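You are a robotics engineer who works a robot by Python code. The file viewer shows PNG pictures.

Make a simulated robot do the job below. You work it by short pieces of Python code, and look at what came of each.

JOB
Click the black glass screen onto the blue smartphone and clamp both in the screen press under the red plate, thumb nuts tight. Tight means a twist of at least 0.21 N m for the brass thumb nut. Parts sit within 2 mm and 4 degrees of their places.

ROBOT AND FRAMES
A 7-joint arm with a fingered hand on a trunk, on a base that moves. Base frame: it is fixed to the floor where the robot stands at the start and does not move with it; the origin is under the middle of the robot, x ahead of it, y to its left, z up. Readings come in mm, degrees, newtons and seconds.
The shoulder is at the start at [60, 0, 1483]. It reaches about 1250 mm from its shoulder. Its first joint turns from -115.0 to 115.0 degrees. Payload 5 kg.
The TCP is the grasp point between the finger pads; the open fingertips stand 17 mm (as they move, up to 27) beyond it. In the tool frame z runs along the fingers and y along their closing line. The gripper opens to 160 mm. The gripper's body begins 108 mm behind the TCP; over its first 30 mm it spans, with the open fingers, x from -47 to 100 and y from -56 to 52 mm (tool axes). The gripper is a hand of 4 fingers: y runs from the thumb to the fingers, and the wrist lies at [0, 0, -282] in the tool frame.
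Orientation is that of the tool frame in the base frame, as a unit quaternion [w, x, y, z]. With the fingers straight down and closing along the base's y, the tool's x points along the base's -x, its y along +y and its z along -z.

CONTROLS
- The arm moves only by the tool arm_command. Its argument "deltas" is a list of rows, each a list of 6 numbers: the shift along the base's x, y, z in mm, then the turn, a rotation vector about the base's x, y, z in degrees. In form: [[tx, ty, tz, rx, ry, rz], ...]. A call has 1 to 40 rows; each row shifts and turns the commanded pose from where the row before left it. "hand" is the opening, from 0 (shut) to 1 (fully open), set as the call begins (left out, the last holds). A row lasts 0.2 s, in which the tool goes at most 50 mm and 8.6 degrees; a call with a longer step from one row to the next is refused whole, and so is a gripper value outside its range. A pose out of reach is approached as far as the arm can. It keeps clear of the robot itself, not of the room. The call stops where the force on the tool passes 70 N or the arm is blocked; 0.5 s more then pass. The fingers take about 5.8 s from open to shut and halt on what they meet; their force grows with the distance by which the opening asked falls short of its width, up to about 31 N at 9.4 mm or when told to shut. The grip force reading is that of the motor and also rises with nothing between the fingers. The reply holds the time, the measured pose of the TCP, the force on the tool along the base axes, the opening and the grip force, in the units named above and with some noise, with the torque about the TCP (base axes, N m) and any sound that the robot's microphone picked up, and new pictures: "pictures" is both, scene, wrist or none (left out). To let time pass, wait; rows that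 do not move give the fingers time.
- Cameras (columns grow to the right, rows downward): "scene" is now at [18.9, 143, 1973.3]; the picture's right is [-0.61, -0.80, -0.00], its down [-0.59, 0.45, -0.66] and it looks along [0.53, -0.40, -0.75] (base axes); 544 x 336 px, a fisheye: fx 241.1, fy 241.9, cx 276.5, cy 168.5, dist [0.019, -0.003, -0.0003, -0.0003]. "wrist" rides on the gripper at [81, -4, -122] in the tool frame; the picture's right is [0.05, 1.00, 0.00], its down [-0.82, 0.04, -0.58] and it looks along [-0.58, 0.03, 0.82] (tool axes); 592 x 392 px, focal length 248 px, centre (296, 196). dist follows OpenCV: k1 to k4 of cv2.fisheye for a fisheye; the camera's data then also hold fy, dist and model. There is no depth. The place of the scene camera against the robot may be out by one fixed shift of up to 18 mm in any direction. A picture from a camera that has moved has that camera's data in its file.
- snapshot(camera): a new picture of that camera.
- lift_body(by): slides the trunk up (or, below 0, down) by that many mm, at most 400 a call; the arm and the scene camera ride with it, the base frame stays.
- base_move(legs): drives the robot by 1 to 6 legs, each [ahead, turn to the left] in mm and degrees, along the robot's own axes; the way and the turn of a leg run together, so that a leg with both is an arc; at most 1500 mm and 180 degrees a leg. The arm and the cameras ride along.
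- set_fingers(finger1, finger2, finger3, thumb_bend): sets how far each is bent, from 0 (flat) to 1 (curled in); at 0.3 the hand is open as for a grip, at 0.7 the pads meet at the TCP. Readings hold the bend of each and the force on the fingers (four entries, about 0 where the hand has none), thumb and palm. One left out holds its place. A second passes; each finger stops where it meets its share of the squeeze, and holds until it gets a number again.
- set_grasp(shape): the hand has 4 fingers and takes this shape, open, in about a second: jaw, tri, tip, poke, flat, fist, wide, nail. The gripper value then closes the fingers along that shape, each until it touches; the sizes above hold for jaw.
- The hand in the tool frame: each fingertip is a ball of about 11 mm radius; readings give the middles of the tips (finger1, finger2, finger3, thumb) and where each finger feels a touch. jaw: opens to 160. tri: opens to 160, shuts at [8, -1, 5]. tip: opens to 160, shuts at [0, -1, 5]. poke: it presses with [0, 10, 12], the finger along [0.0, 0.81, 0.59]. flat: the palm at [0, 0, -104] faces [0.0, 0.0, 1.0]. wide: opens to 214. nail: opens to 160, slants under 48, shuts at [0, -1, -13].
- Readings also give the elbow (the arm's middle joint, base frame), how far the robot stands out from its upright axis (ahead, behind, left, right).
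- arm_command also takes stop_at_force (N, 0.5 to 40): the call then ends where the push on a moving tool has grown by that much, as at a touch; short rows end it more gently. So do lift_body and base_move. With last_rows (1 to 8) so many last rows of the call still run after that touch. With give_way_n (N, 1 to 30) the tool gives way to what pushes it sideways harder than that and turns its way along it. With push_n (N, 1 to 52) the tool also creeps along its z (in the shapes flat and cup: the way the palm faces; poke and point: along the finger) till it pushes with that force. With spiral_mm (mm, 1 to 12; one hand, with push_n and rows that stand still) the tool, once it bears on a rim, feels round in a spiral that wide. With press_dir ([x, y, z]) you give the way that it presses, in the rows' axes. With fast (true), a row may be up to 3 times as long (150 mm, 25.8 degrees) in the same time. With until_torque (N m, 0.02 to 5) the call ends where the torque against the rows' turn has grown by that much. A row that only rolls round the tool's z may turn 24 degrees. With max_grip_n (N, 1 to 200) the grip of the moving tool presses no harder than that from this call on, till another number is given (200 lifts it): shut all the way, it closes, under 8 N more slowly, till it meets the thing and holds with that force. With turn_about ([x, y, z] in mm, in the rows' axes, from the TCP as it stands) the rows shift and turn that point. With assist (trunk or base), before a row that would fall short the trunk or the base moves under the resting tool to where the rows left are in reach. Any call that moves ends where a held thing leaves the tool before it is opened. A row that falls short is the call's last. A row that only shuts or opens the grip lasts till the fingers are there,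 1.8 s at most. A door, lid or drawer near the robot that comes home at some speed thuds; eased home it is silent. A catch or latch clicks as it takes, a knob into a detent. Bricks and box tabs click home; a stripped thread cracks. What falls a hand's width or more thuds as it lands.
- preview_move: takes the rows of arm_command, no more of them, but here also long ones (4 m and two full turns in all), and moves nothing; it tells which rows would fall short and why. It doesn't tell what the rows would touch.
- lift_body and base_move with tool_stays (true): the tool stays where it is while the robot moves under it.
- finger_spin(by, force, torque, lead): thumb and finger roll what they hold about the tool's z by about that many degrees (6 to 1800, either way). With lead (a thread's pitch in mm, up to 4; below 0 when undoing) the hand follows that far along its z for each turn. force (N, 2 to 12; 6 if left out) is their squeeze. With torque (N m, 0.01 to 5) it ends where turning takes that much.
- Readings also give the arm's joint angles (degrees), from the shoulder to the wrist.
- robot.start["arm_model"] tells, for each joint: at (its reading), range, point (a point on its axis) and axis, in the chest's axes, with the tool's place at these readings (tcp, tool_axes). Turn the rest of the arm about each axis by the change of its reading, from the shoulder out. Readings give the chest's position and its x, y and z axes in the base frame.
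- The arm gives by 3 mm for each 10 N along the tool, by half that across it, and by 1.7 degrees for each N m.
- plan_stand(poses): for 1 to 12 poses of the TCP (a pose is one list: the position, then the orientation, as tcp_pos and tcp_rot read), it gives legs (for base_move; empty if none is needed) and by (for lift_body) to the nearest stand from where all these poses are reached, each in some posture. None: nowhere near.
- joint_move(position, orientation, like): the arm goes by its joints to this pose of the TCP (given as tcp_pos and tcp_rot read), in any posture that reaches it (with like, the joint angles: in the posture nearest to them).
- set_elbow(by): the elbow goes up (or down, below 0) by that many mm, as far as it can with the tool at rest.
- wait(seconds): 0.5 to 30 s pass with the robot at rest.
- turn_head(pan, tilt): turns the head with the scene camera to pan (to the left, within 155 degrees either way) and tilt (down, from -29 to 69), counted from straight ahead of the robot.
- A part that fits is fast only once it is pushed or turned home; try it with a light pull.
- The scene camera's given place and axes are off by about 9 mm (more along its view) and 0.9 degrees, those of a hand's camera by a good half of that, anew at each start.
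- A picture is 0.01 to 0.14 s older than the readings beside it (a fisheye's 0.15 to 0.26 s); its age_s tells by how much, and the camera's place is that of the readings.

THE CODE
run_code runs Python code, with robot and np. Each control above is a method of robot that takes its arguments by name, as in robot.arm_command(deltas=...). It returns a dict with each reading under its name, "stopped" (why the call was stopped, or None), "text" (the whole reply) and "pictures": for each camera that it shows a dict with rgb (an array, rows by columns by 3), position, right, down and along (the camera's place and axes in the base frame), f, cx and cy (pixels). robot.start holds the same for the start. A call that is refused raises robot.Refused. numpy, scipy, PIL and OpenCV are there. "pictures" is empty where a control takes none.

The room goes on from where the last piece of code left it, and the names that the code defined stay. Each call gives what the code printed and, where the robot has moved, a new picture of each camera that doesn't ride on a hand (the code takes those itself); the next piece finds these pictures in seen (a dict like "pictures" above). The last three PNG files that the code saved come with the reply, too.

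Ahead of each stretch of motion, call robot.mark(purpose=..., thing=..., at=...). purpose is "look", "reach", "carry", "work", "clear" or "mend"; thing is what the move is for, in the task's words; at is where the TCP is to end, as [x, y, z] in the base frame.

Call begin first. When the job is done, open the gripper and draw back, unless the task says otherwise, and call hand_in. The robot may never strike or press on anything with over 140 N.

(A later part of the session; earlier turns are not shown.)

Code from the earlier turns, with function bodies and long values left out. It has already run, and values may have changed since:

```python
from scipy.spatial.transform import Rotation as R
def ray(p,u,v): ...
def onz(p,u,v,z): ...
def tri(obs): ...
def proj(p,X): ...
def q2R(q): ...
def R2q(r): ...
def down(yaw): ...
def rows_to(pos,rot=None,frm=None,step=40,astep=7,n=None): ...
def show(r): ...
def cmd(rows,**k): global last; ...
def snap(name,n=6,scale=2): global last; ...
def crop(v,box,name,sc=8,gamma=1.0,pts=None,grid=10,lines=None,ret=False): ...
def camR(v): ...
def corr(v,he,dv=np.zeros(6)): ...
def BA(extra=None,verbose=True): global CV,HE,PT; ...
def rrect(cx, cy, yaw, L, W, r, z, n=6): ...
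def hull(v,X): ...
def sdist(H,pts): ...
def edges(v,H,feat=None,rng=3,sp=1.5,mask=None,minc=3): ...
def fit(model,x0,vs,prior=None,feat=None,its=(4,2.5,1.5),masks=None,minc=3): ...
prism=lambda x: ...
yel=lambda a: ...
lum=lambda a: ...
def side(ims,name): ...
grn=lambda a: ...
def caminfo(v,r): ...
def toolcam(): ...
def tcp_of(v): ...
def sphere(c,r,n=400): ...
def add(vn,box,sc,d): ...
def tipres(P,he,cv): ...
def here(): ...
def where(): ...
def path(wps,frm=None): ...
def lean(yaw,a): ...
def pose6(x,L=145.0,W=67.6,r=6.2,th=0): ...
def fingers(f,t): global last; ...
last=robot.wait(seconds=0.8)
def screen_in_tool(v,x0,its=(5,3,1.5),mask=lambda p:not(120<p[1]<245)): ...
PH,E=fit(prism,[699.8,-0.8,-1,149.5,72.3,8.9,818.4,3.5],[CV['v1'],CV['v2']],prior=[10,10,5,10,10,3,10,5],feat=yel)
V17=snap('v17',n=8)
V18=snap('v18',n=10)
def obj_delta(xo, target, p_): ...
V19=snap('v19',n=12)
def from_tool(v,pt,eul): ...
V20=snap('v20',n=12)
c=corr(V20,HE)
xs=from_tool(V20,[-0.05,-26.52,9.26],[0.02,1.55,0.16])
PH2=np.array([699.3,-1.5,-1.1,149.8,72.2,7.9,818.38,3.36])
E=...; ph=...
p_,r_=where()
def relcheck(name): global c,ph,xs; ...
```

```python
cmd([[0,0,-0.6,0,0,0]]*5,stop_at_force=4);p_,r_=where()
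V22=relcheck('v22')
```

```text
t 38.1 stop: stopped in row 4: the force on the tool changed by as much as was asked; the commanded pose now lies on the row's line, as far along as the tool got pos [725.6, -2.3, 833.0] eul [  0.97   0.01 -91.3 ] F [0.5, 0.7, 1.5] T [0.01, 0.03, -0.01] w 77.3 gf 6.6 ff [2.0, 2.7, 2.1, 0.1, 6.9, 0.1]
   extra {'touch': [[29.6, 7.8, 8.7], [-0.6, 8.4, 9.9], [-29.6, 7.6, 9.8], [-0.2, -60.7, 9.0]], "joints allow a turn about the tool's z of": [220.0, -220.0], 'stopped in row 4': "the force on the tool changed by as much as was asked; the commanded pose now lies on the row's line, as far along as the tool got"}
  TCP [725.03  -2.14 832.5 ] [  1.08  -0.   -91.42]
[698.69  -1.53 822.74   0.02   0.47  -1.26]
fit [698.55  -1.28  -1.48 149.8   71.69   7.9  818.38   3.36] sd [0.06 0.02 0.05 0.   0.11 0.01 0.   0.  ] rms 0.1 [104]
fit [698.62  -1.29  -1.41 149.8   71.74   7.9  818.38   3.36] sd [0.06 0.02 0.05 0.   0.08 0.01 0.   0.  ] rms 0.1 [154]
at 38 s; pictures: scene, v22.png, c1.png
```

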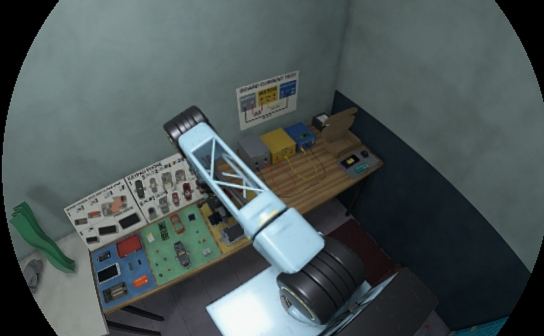

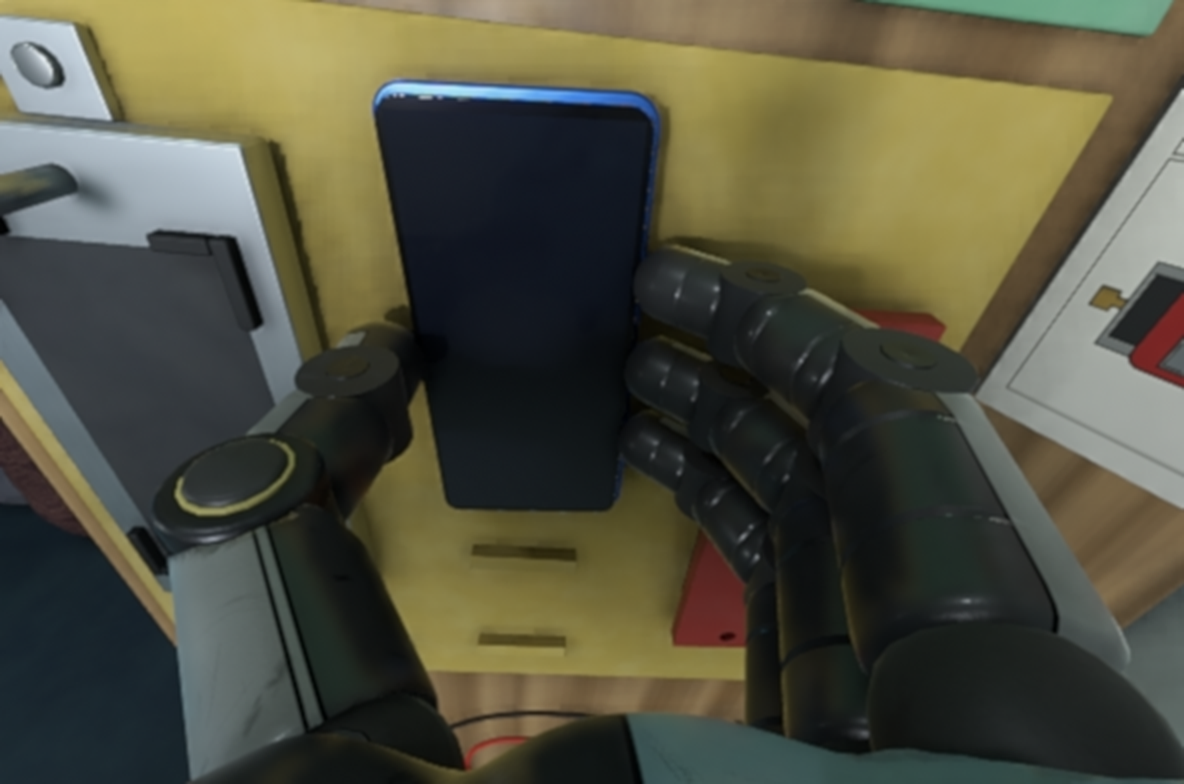

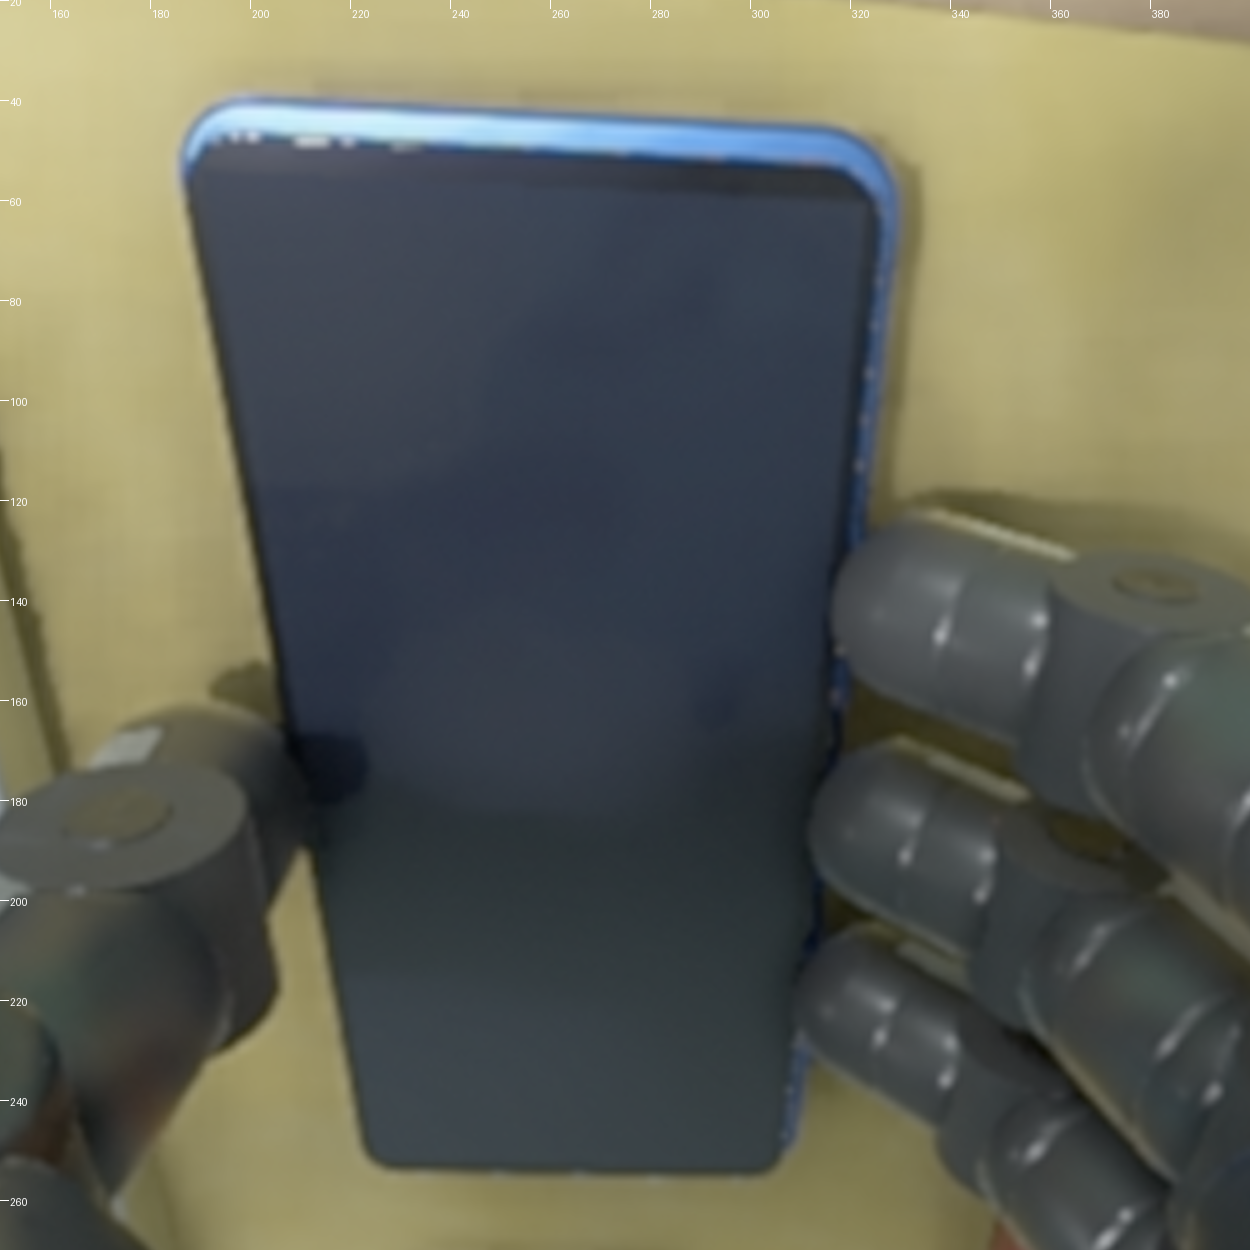

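```python
robot.mark(purpose='clear',thing='black glass screen',at=[725.3,-2,833])
fingers(0.645,0.41);p_,r_=where();print(last['text'])
V23=snap('v23',n=12);V23['rd']=last
crop(V23,(150,20,400,270),'c1',sc=5,gamma=.6,grid=20)
```

```text
t 39.3 stop: None pos [726.0, -3.5, 832.9] eul [  1.05  -0.07 -91.3 ] F [0.2, 0.6, 0.5] T [0.0, -0.03, 0.0] w 85.7 gf 0.1 ff [0.0, 0.0, 0.0, 0.0, 0.1, 0.1]
   extra {'mean force': [0.23, 0.21, 0.24]}
  tips [[29.4, 22.2, 5.9], [-0.3, 22.9, 6.3], [-30.0, 21.7, 6.4], [0.3, -74.3, 3.8]] [0.64, 0.64, 0.64, 0.42]
  TCP [726.26  -2.85 833.26] [  1.25   0.04 -91.37]
time: 39.3
tcp_pos: [726.0, -3.5, 832.9]
tcp_rot: [0.007, 0.715, 0.699, 0.006]
ft_force: [0.2, 0.6, 0.5]
mean force: [0.23, 0.21, 0.24]
ft_torque: [0.0, -0.03, 0.0]
gripper_width: 85.7
grip_force: 0.1
shape: fingers
bend: [0.64, 0.64, 0.64, 0.42]
finger forces: [0.0, 0.0, 0.0, 0.0, 0.1, 0.1]
fingertips: [[29.4, 22.2, 5.9], [-0.3, 22.9, 6.3], [-30.0, 21.7, 6.4], [0.3, -74.3, 3.8]]
joint angles: [-6.1, 78.6, -8.3, 86.6, 30.8, 15.9, -23.9]
elbow: [555.0, 46.7, 1538.8]
trunk travel left (down, up): [-838.0, 152.0]
robot x, y, heading: [0.5, 0.3, -0.1]
stands out: [799.0, 310.0, 350.0, 350.0]
chest position: [0.7, -0.0, 1487.7]
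chest axes: [[1.0, 0.0, -0.0001], [0.0, 1.0, -0.0001], [0.0001, 0.0001, 1.0]]
head pan, tilt: [-37.2, 48.4]
at 39 s; pictures: scene, v23.png, c1.png
```

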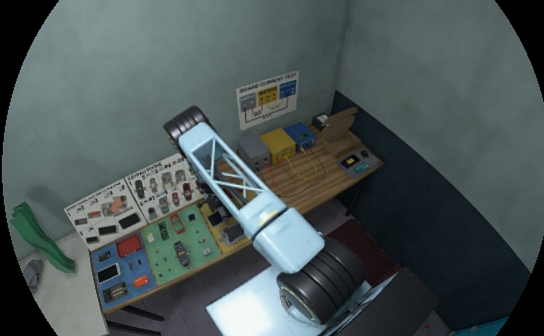

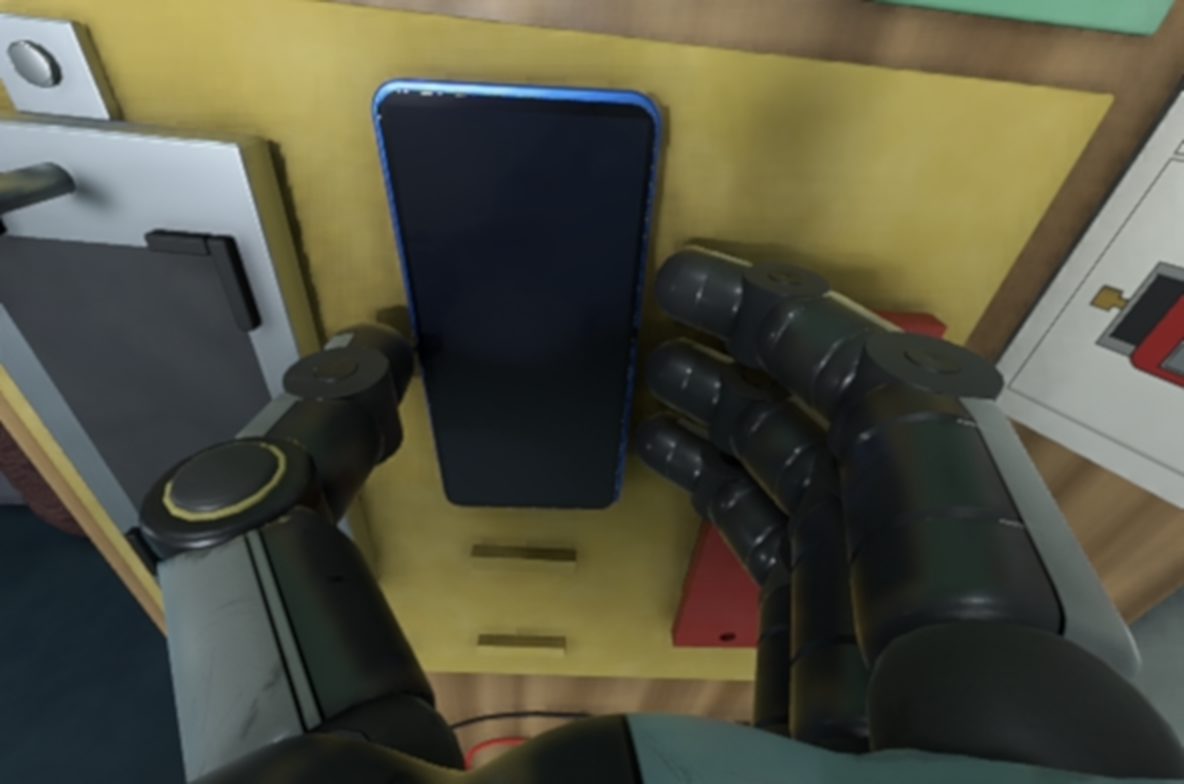

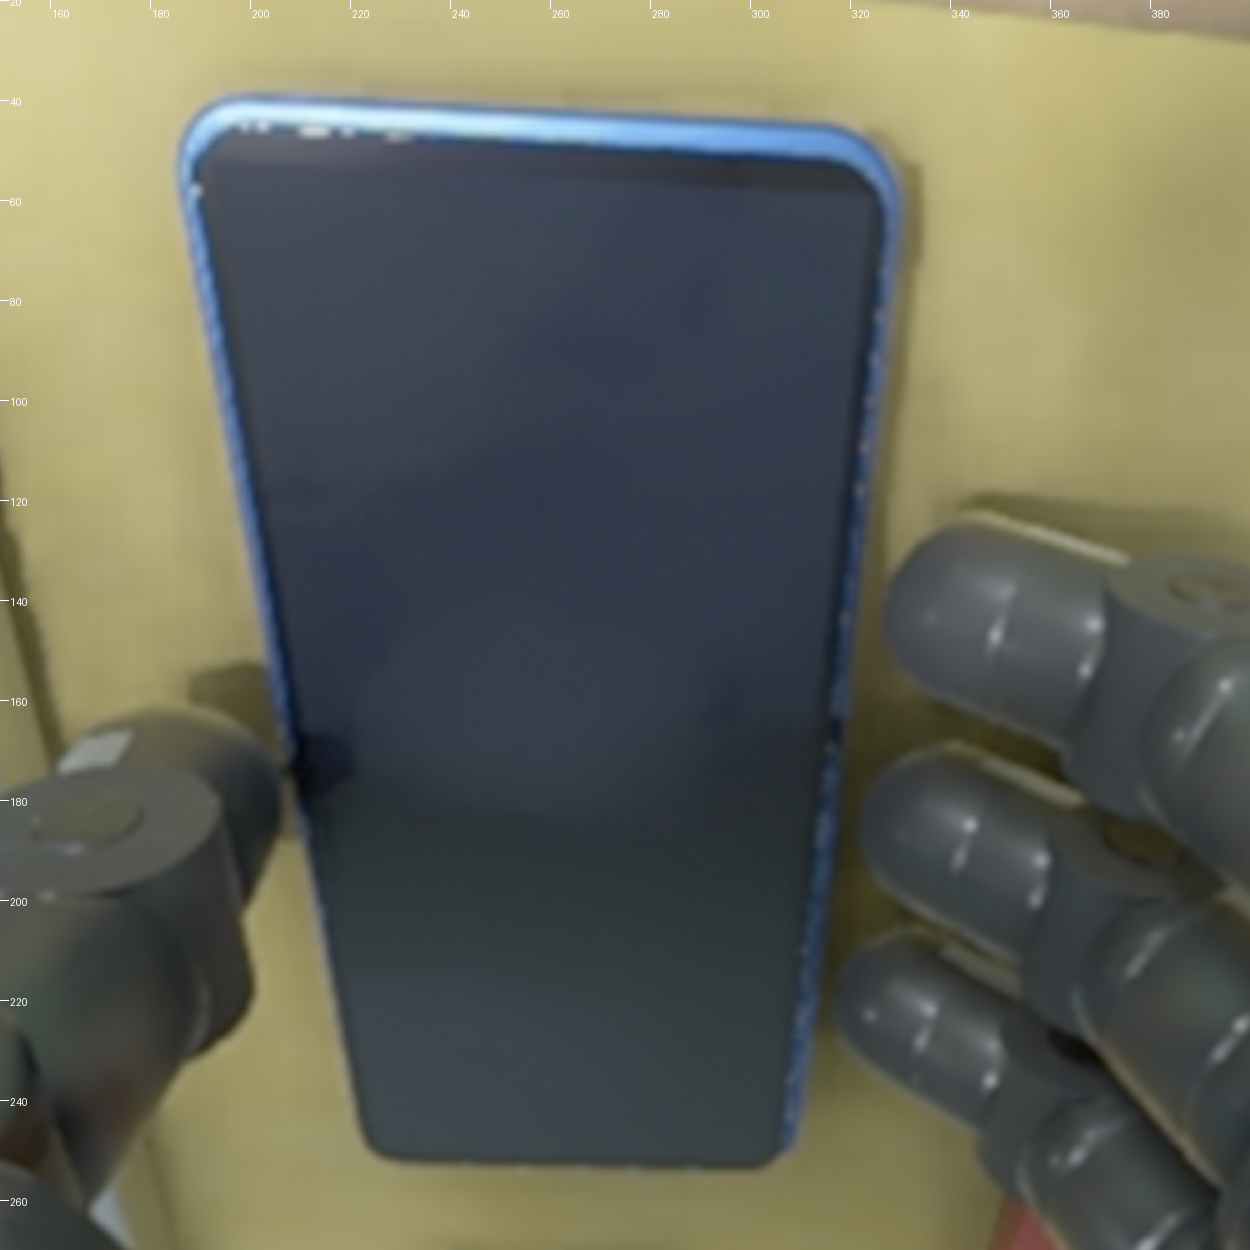

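```python
c=corr(V23,HE)
blu=lambda a:a[...,2]
xs,E=fit(pose6,[699.6,-1.9,821.5,0,0,-1.3],[c],prior=[10]*6,feat=blu,masks=[lambda p:not(155<p[1]<195 and p[0]<250)],its=(2,1.5,1.2))
ph,E2=fit(prism,PH2,[c],prior=[3,3,1,.001,3,.01,.001,.001],feat=yel,masks=[lambda p:p[1]<150 or (p[0]>300 and p[1]<246)],its=(3,2,1.5))
crop(V23,(170,25,350,265),'c1',sc=5,gamma=.6,grid=20,pts=np.vstack([E[0],E2[0]]))
```

```text
fit [700.1   -1.51 821.68  -0.26  -0.09  -1.48] sd [0.03 0.02 0.06 0.05 0.15 0.02] rms 0.1 [381]
fit [700.24  -1.87  -0.95 149.8   72.56   7.9  818.38   3.36] sd [0.03 0.03 0.04 0.   0.03 0.01 0.   0.  ] rms 0.2 [299]
at 39 s; pictures: c1.png
```

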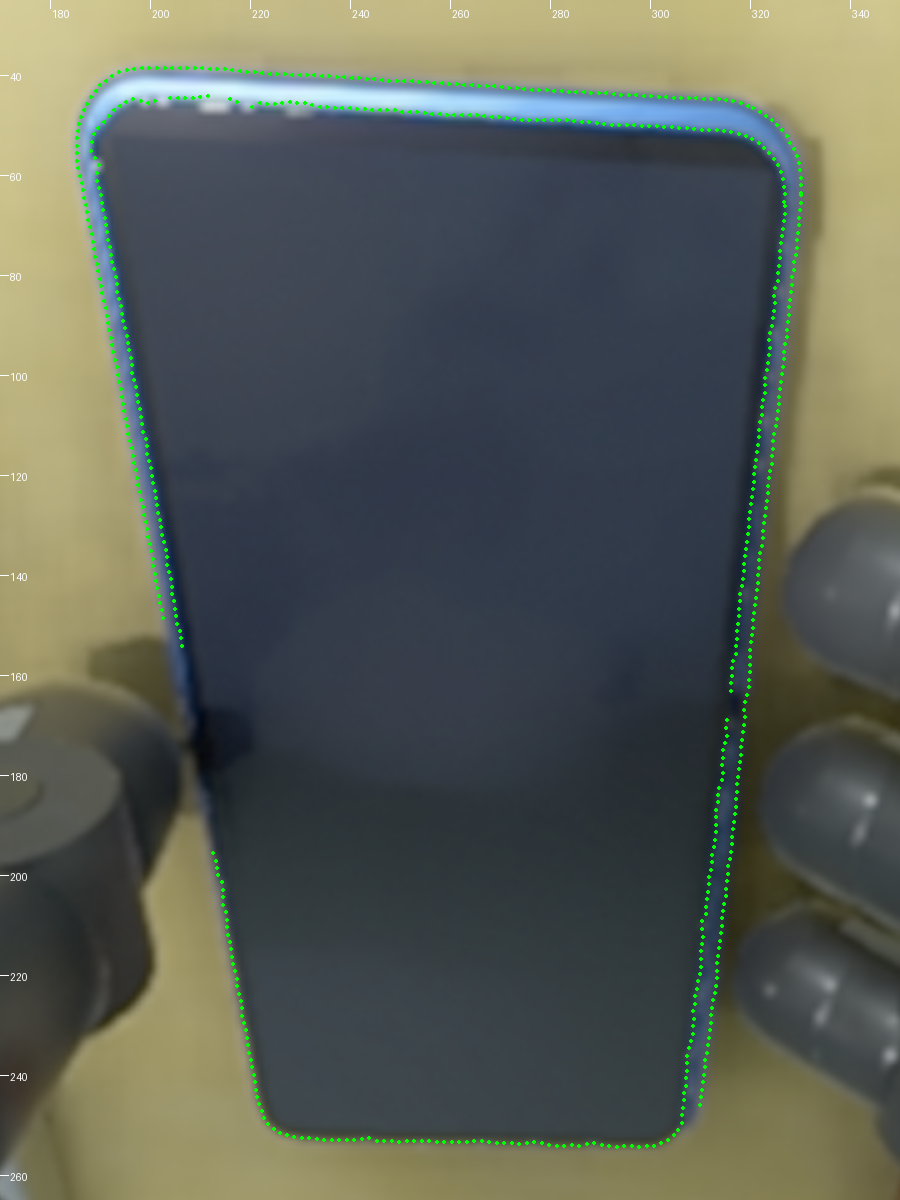

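```python
robot.mark(purpose='work',thing='black glass screen',at=[700,-1.5,840])
cmd([[0,0,6,0,0,0],[0,0,8,0,0,0]])
cmd(path([([700.2,-1.5,846.5],down(-91.2),dict(n=16))]),hand=0.13);print(last['fingertips']);p_,r_=where()
V24=snap('v24',n=8);V24['rd']=last
```

```text
t 40.2 stop: None pos [724.4, -1.8, 845.3] eul [  1.05  -0.07 -91.3 ] F [0.2, -0.9, -0.5] T [0.01, -0.01, 0.04] w 85.7 gf 0.1 ff [0.0, 0.0, 0.0, 0.0, 0.0, 0.0]
   extra {"joints allow a turn about the tool's z of": [220.0, -220.0]}
t 43.6 stop: None pos [700.6, -1.5, 846.9] eul [  0.49   0.01 -91.3 ] F [0.0, -0.2, -0.3] T [0.0, 0.01, 0.0] w 21.1 gf 0.0 ff [0.0, 0.0, 0.1, 0.0, 0.1, 0.0]
   extra {"joints allow a turn about the tool's z of": [220.0, -230.0]}
[[30.2, 21.4, 6.3], [-0.2, 20.4, 6.2], [-29.6, 21.7, 6.4], [-0.2, -22.6, 3.9]]
  TCP [701.79  -1.15 846.07] [  0.52  -0.02 -91.38]
at 44 s; pictures: scene, v24.png
```

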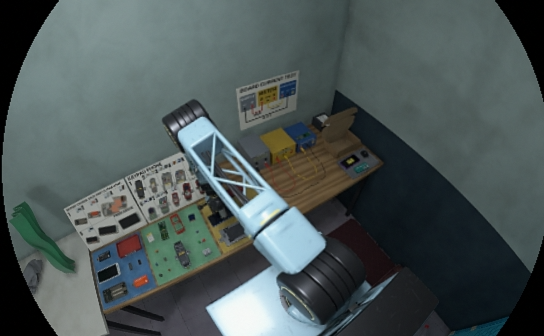

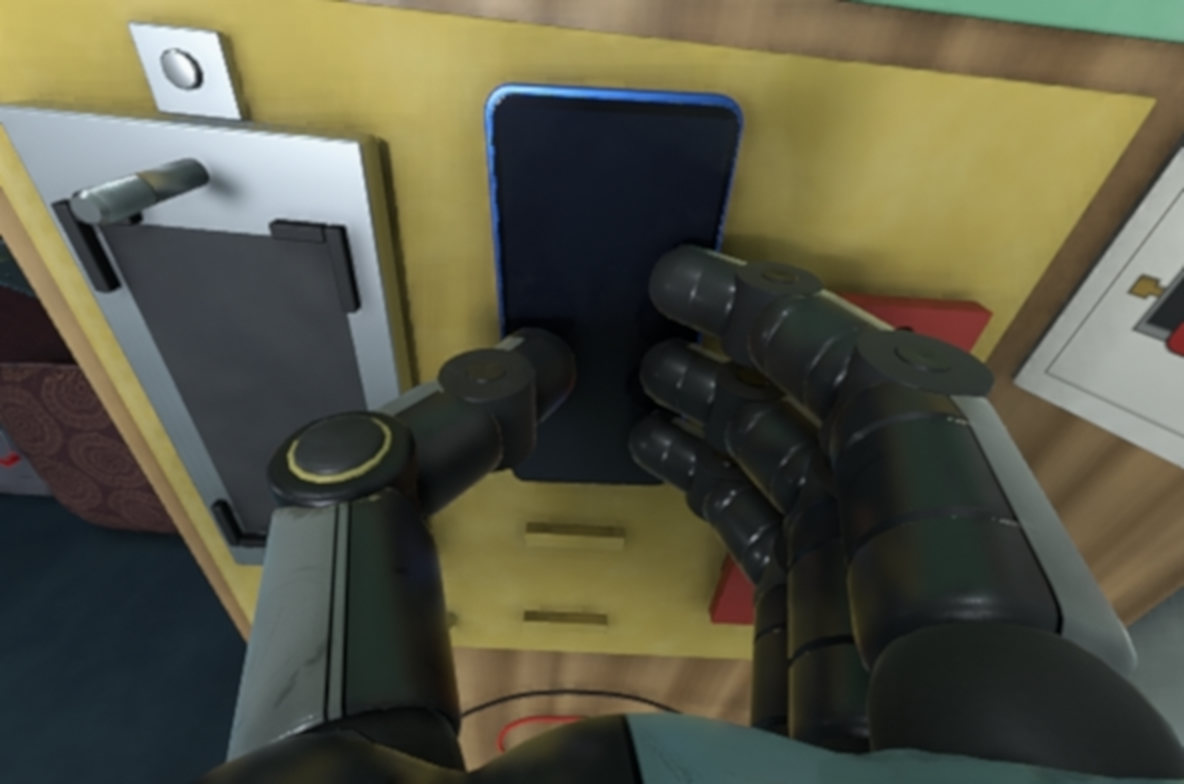

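```python
cmd([[-0.3,0,-2,0,0.3,0]]+[[0]*6]*7,push_n=16);print(last['text']);p_,r_=where()
V25=snap('v25',n=8);V25['rd']=last
```

```text
t 45.7 stop: None pos [701.6, -1.0, 839.2] eul [ -0.24  -0.08 -90.97] F [0.2, 1.2, 16.2] T [0.03, 0.14, -0.03] w 21.7 gf 0.0 ff [0.5, 5.5, 0.4, 0.1, 9.9, 0.0]
   extra {'mean force': [-0.73, 0.62, 14.97], 'touch': [[32.2, 20.0, 17.9], [0.5, 18.9, 19.8], [-28.5, 20.5, 18.7], [1.2, -25.9, 19.2]], "joints allow a turn about the tool's z of": [220.0, -230.0], 'heard': 'snap'}
time: 45.7
tcp_pos: [701.6, -1.0, 839.2]
tcp_rot: [-0.001, 0.713, 0.701, -0.002]
ft_force: [0.2, 1.2, 16.2]
mean force: [-0.73, 0.62, 14.97]
ft_torque: [0.03, 0.14, -0.03]
gripper_width: 21.7
grip_force: 0.0
shape: jaw
bend: [0.64, 0.65, 0.64, 0.65]
finger forces: [0.5, 5.5, 0.4, 0.1, 9.9, 0.0]
fingertips: [[30.5, 21.0, 6.0], [-0.2, 20.4, 6.2], [-30.5, 22.3, 5.8], [-0.2, -22.6, 3.9]]
touch: [[32.2, 20.0, 17.9], [0.5, 18.9, 19.8], [-28.5, 20.5, 18.7], [1.2, -25.9, 19.2]]
joint angles: [-6.1, 77.1, -7.8, 90.1, 30.1, 15.2, -24.1]
elbow: [556.5, 45.4, 1552.4]
joints allow a turn about the tool's z of: [220.0, -230.0]
trunk travel left (down, up): [-838.0, 152.0]
robot x, y, heading: [0.5, 0.3, -0.1]
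stands out: [774.0, 310.0, 350.0, 350.0]
chest position: [-1.9, 1.6, 1487.7]
chest axes: [[1.0, 0.0, 0.0006], [0.0, 1.0, -0.0001], [-0.0006, 0.0001, 1.0]]
head pan, tilt: [-37.2, 48.4]
heard: snap
  TCP [702.23  -0.12 841.  ] [ -0.23  -0.08 -90.87]
at 46 s; pictures: scene, v25.png
```

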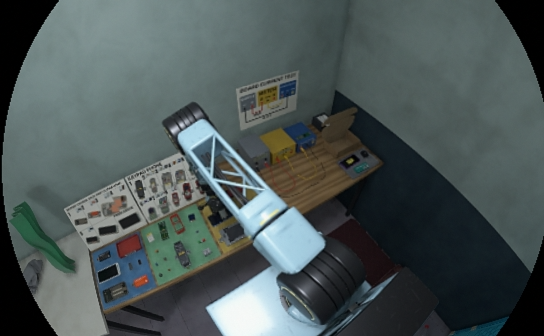

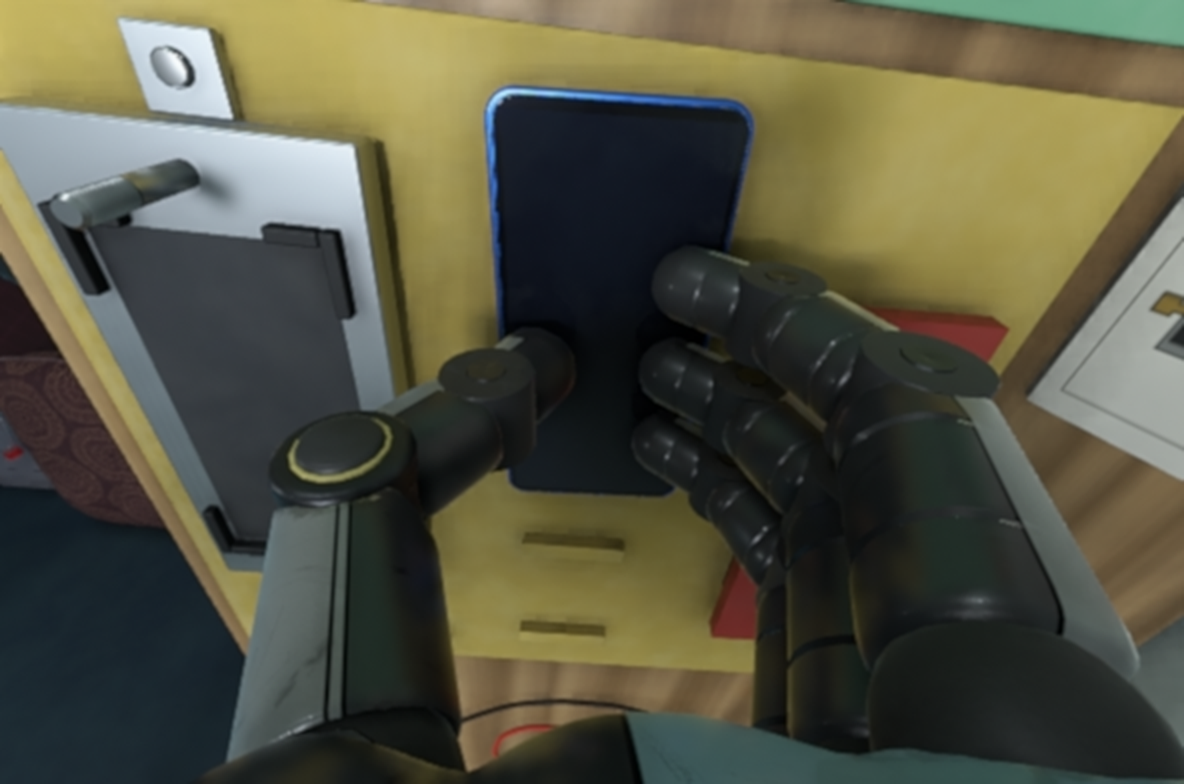

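```python
robot.mark(purpose='reach',thing='blue smartphone with the screen',at=[700.5,-1.3,827.5])
cmd([[0,0,5,0,0,0],[0,0,5,0,0,0]])
p_,r_=where()
cmd(path([([700.5,-1.3,846],lean(-91.2,-1.4),dict(n=11))]),hand=0.53);print(last['fingertips']);p_,r_=where()
V26=snap('v26',n=12);V26['rd']=last
c=corr(V26,HE)
ph,E2=fit(prism,[700,-1.3,-1.1,149.8,72.2,7.9,818.38,3.36],[c],prior=[3,3,1,3,3,.01,.001,.001],feat=yel,its=(4,2,1.5))
xs,E=fit(pose6,[ph[0],ph[1],820.3,0,0,ph[2]],[c],prior=[10]*6,feat=blu,its=(1.5,1.2,1.2))
crop(V26,(220,25,400,265),'c1',sc=5,gamma=.6,grid=20)
crop(V26,(0,0,220,170),'c2',sc=7,gamma=.6)
```

```text
t 46.6 stop: None pos [699.7, -1.4, 843.4] eul [ -0.16  -0.16 -90.97] F [0.7, -0.2, 0.1] T [-0.01, 0.02, 0.0] w 19.7 gf 0.0 ff [0.0, 0.1, 0.1, 0.0, 0.1, 0.0]
   extra {"joints allow a turn about the tool's z of": [220.0, -230.0]}
  TCP [700.45  -1.24 844.65] [ -0.13  -0.18 -90.79]
t 48.9 stop: None pos [700.8, -1.7, 844.3] eul [  1.21   0.09 -91.3 ] F [0.5, 1.0, -0.1] T [0.02, 0.03, 0.01] w 84.8 gf 0.1 ff [0.1, 0.0, 0.0, 0.0, 0.0, 0.0]
   extra {"joints allow a turn about the tool's z of": [230.0, -230.0]}
[[29.9, 52.2, 5.5], [-0.5, 53.2, 5.7], [-30.0, 52.3, 6.6], [0.0, -54.7, 3.7]]
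  TCP [698.83  -1.36 845.79] [  1.14  -0.06 -91.36]
fit [698.97  -1.4   -0.99 150.09  72.4    7.9  818.38   3.36] sd [0.03 0.05 0.03 0.1  0.04 0.01 0.   0.  ] rms 0.19 [399]
fit [698.93  -0.43 820.59  -0.15   0.55  -1.4 ] sd [0.03 0.02 0.08 0.06 0.17 0.03] rms 0.13 [387]
at 49 s; pictures: scene, v26.png, c1.png, c2.png
```

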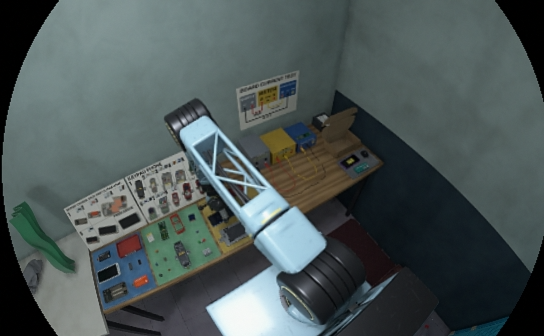

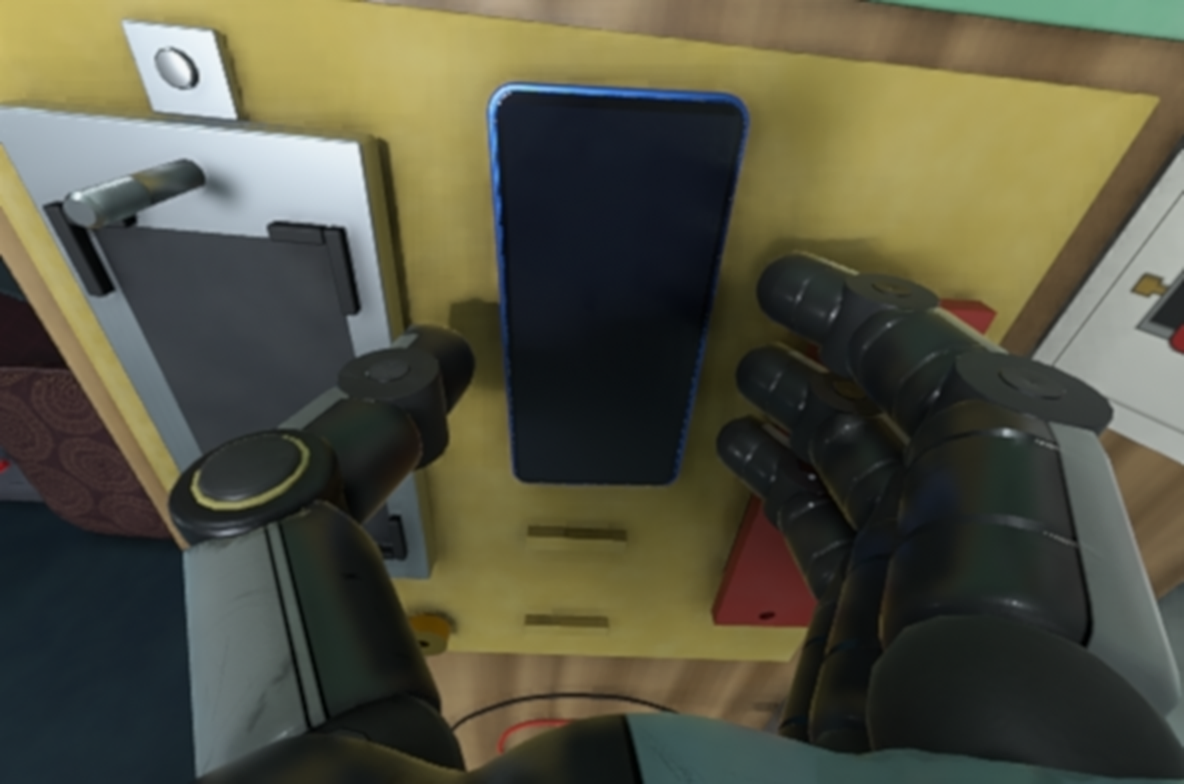

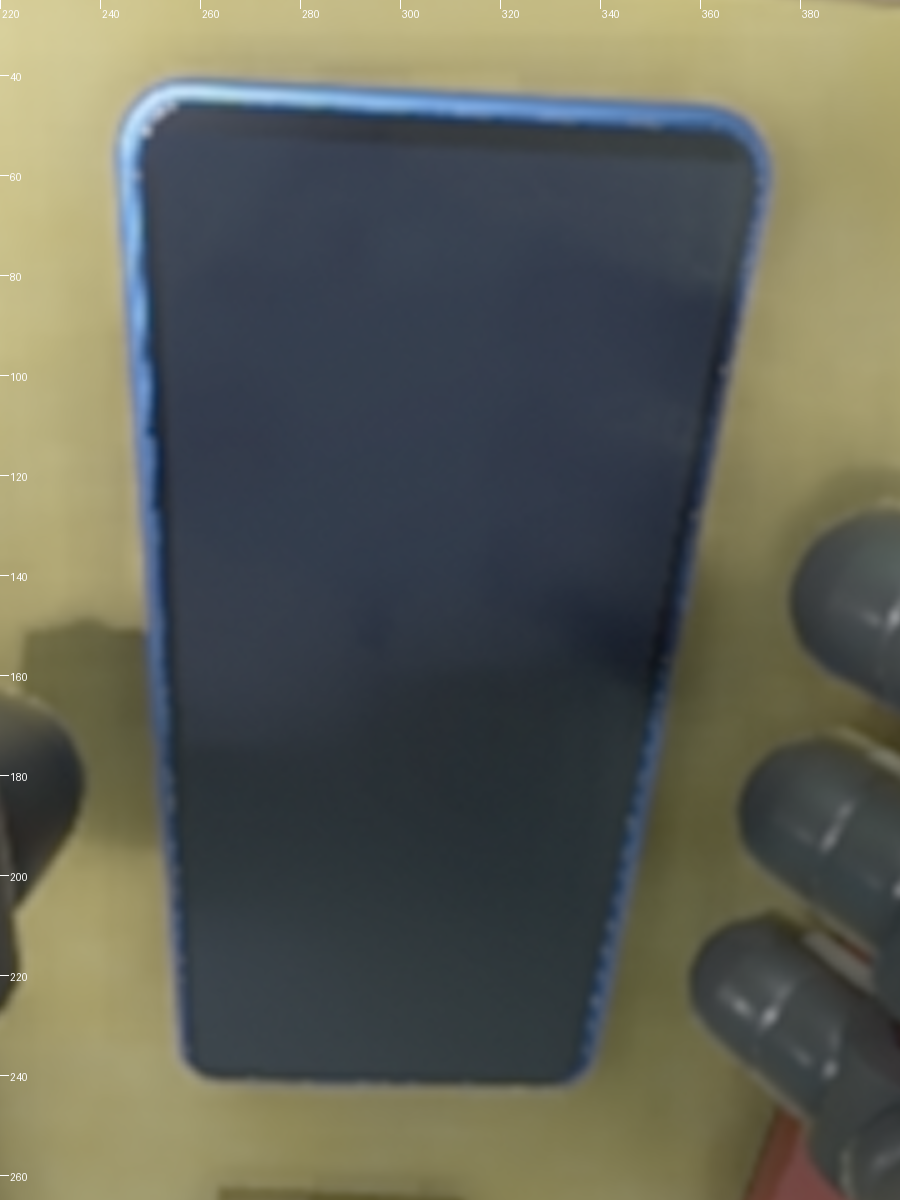

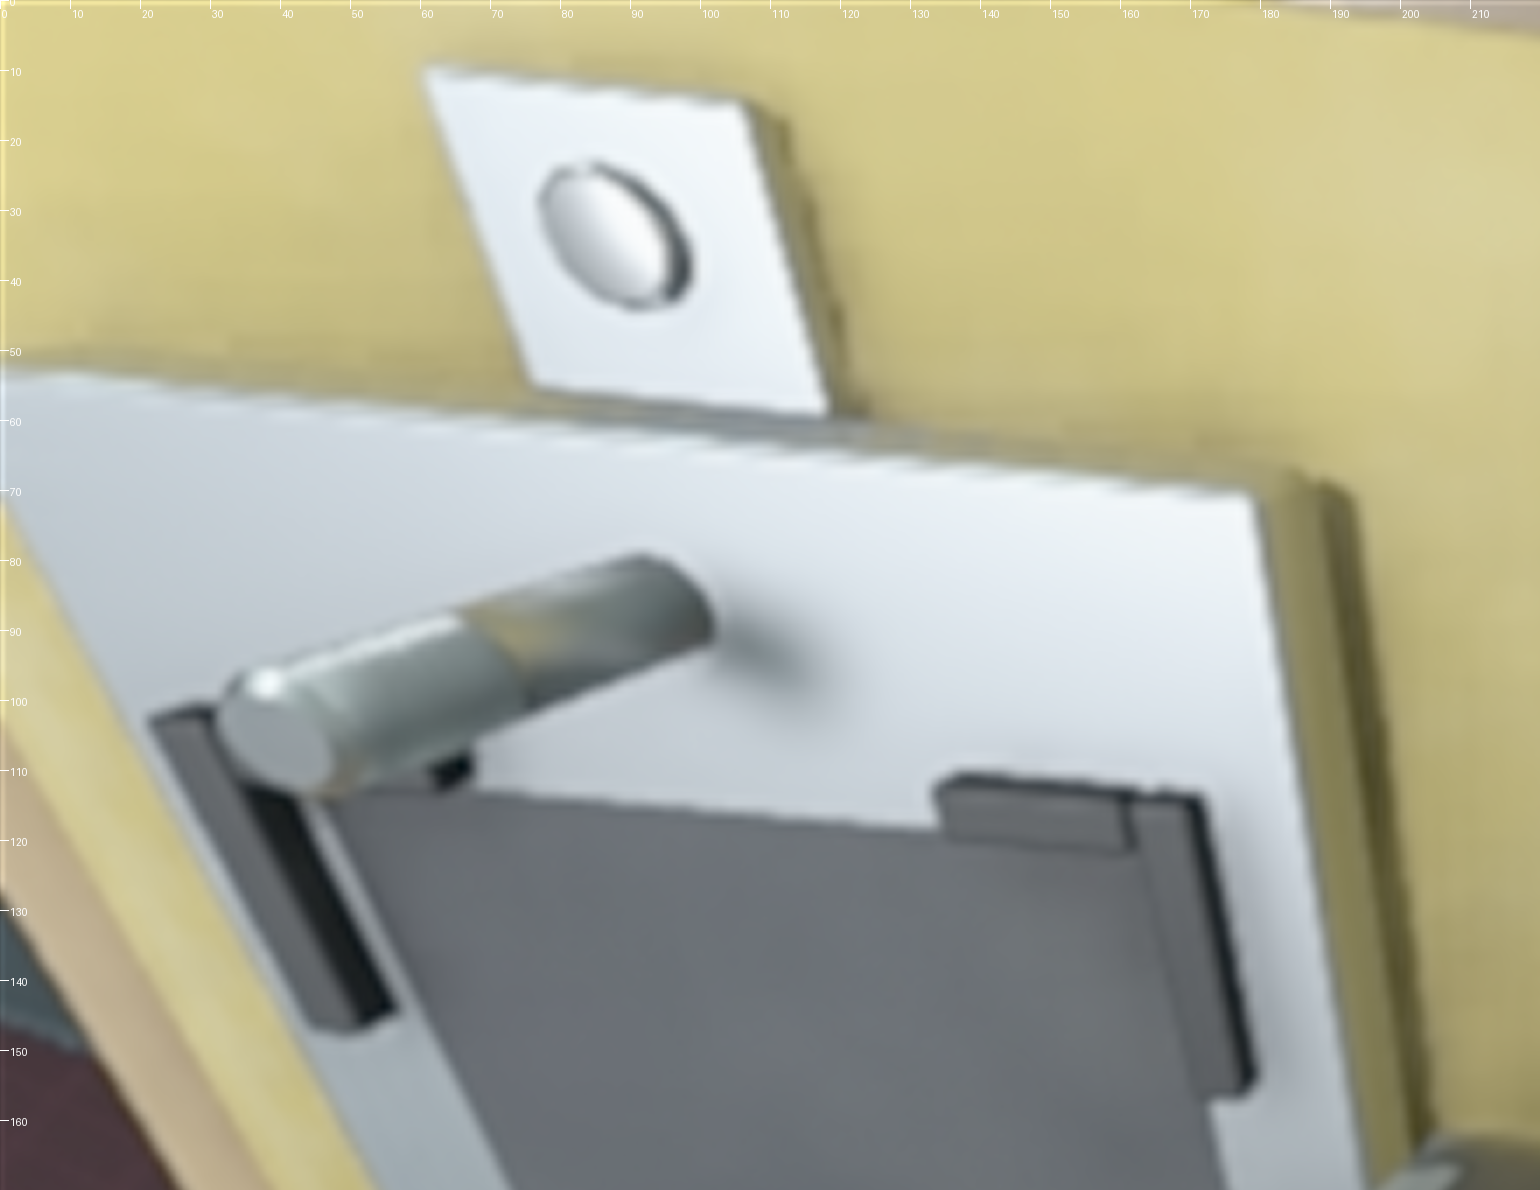

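```python
side([crop(V26,(180,245,240,335),'',sc=10,gamma=.5,ret=True),crop(V26,(345,280,415,340),'',sc=10,gamma=.5,ret=True),crop(V26,(560,35,590,65),'',sc=10,gamma=.7,ret=True)],'c1')
crop(V24,(0,0,220,170),'c2',sc=7,gamma=.6)
crop(V17,(0,80,200,250),'c3',sc=7,gamma=.6)
```

```text
at 49 s; pictures: c1.png, c2.png, c3.png
```

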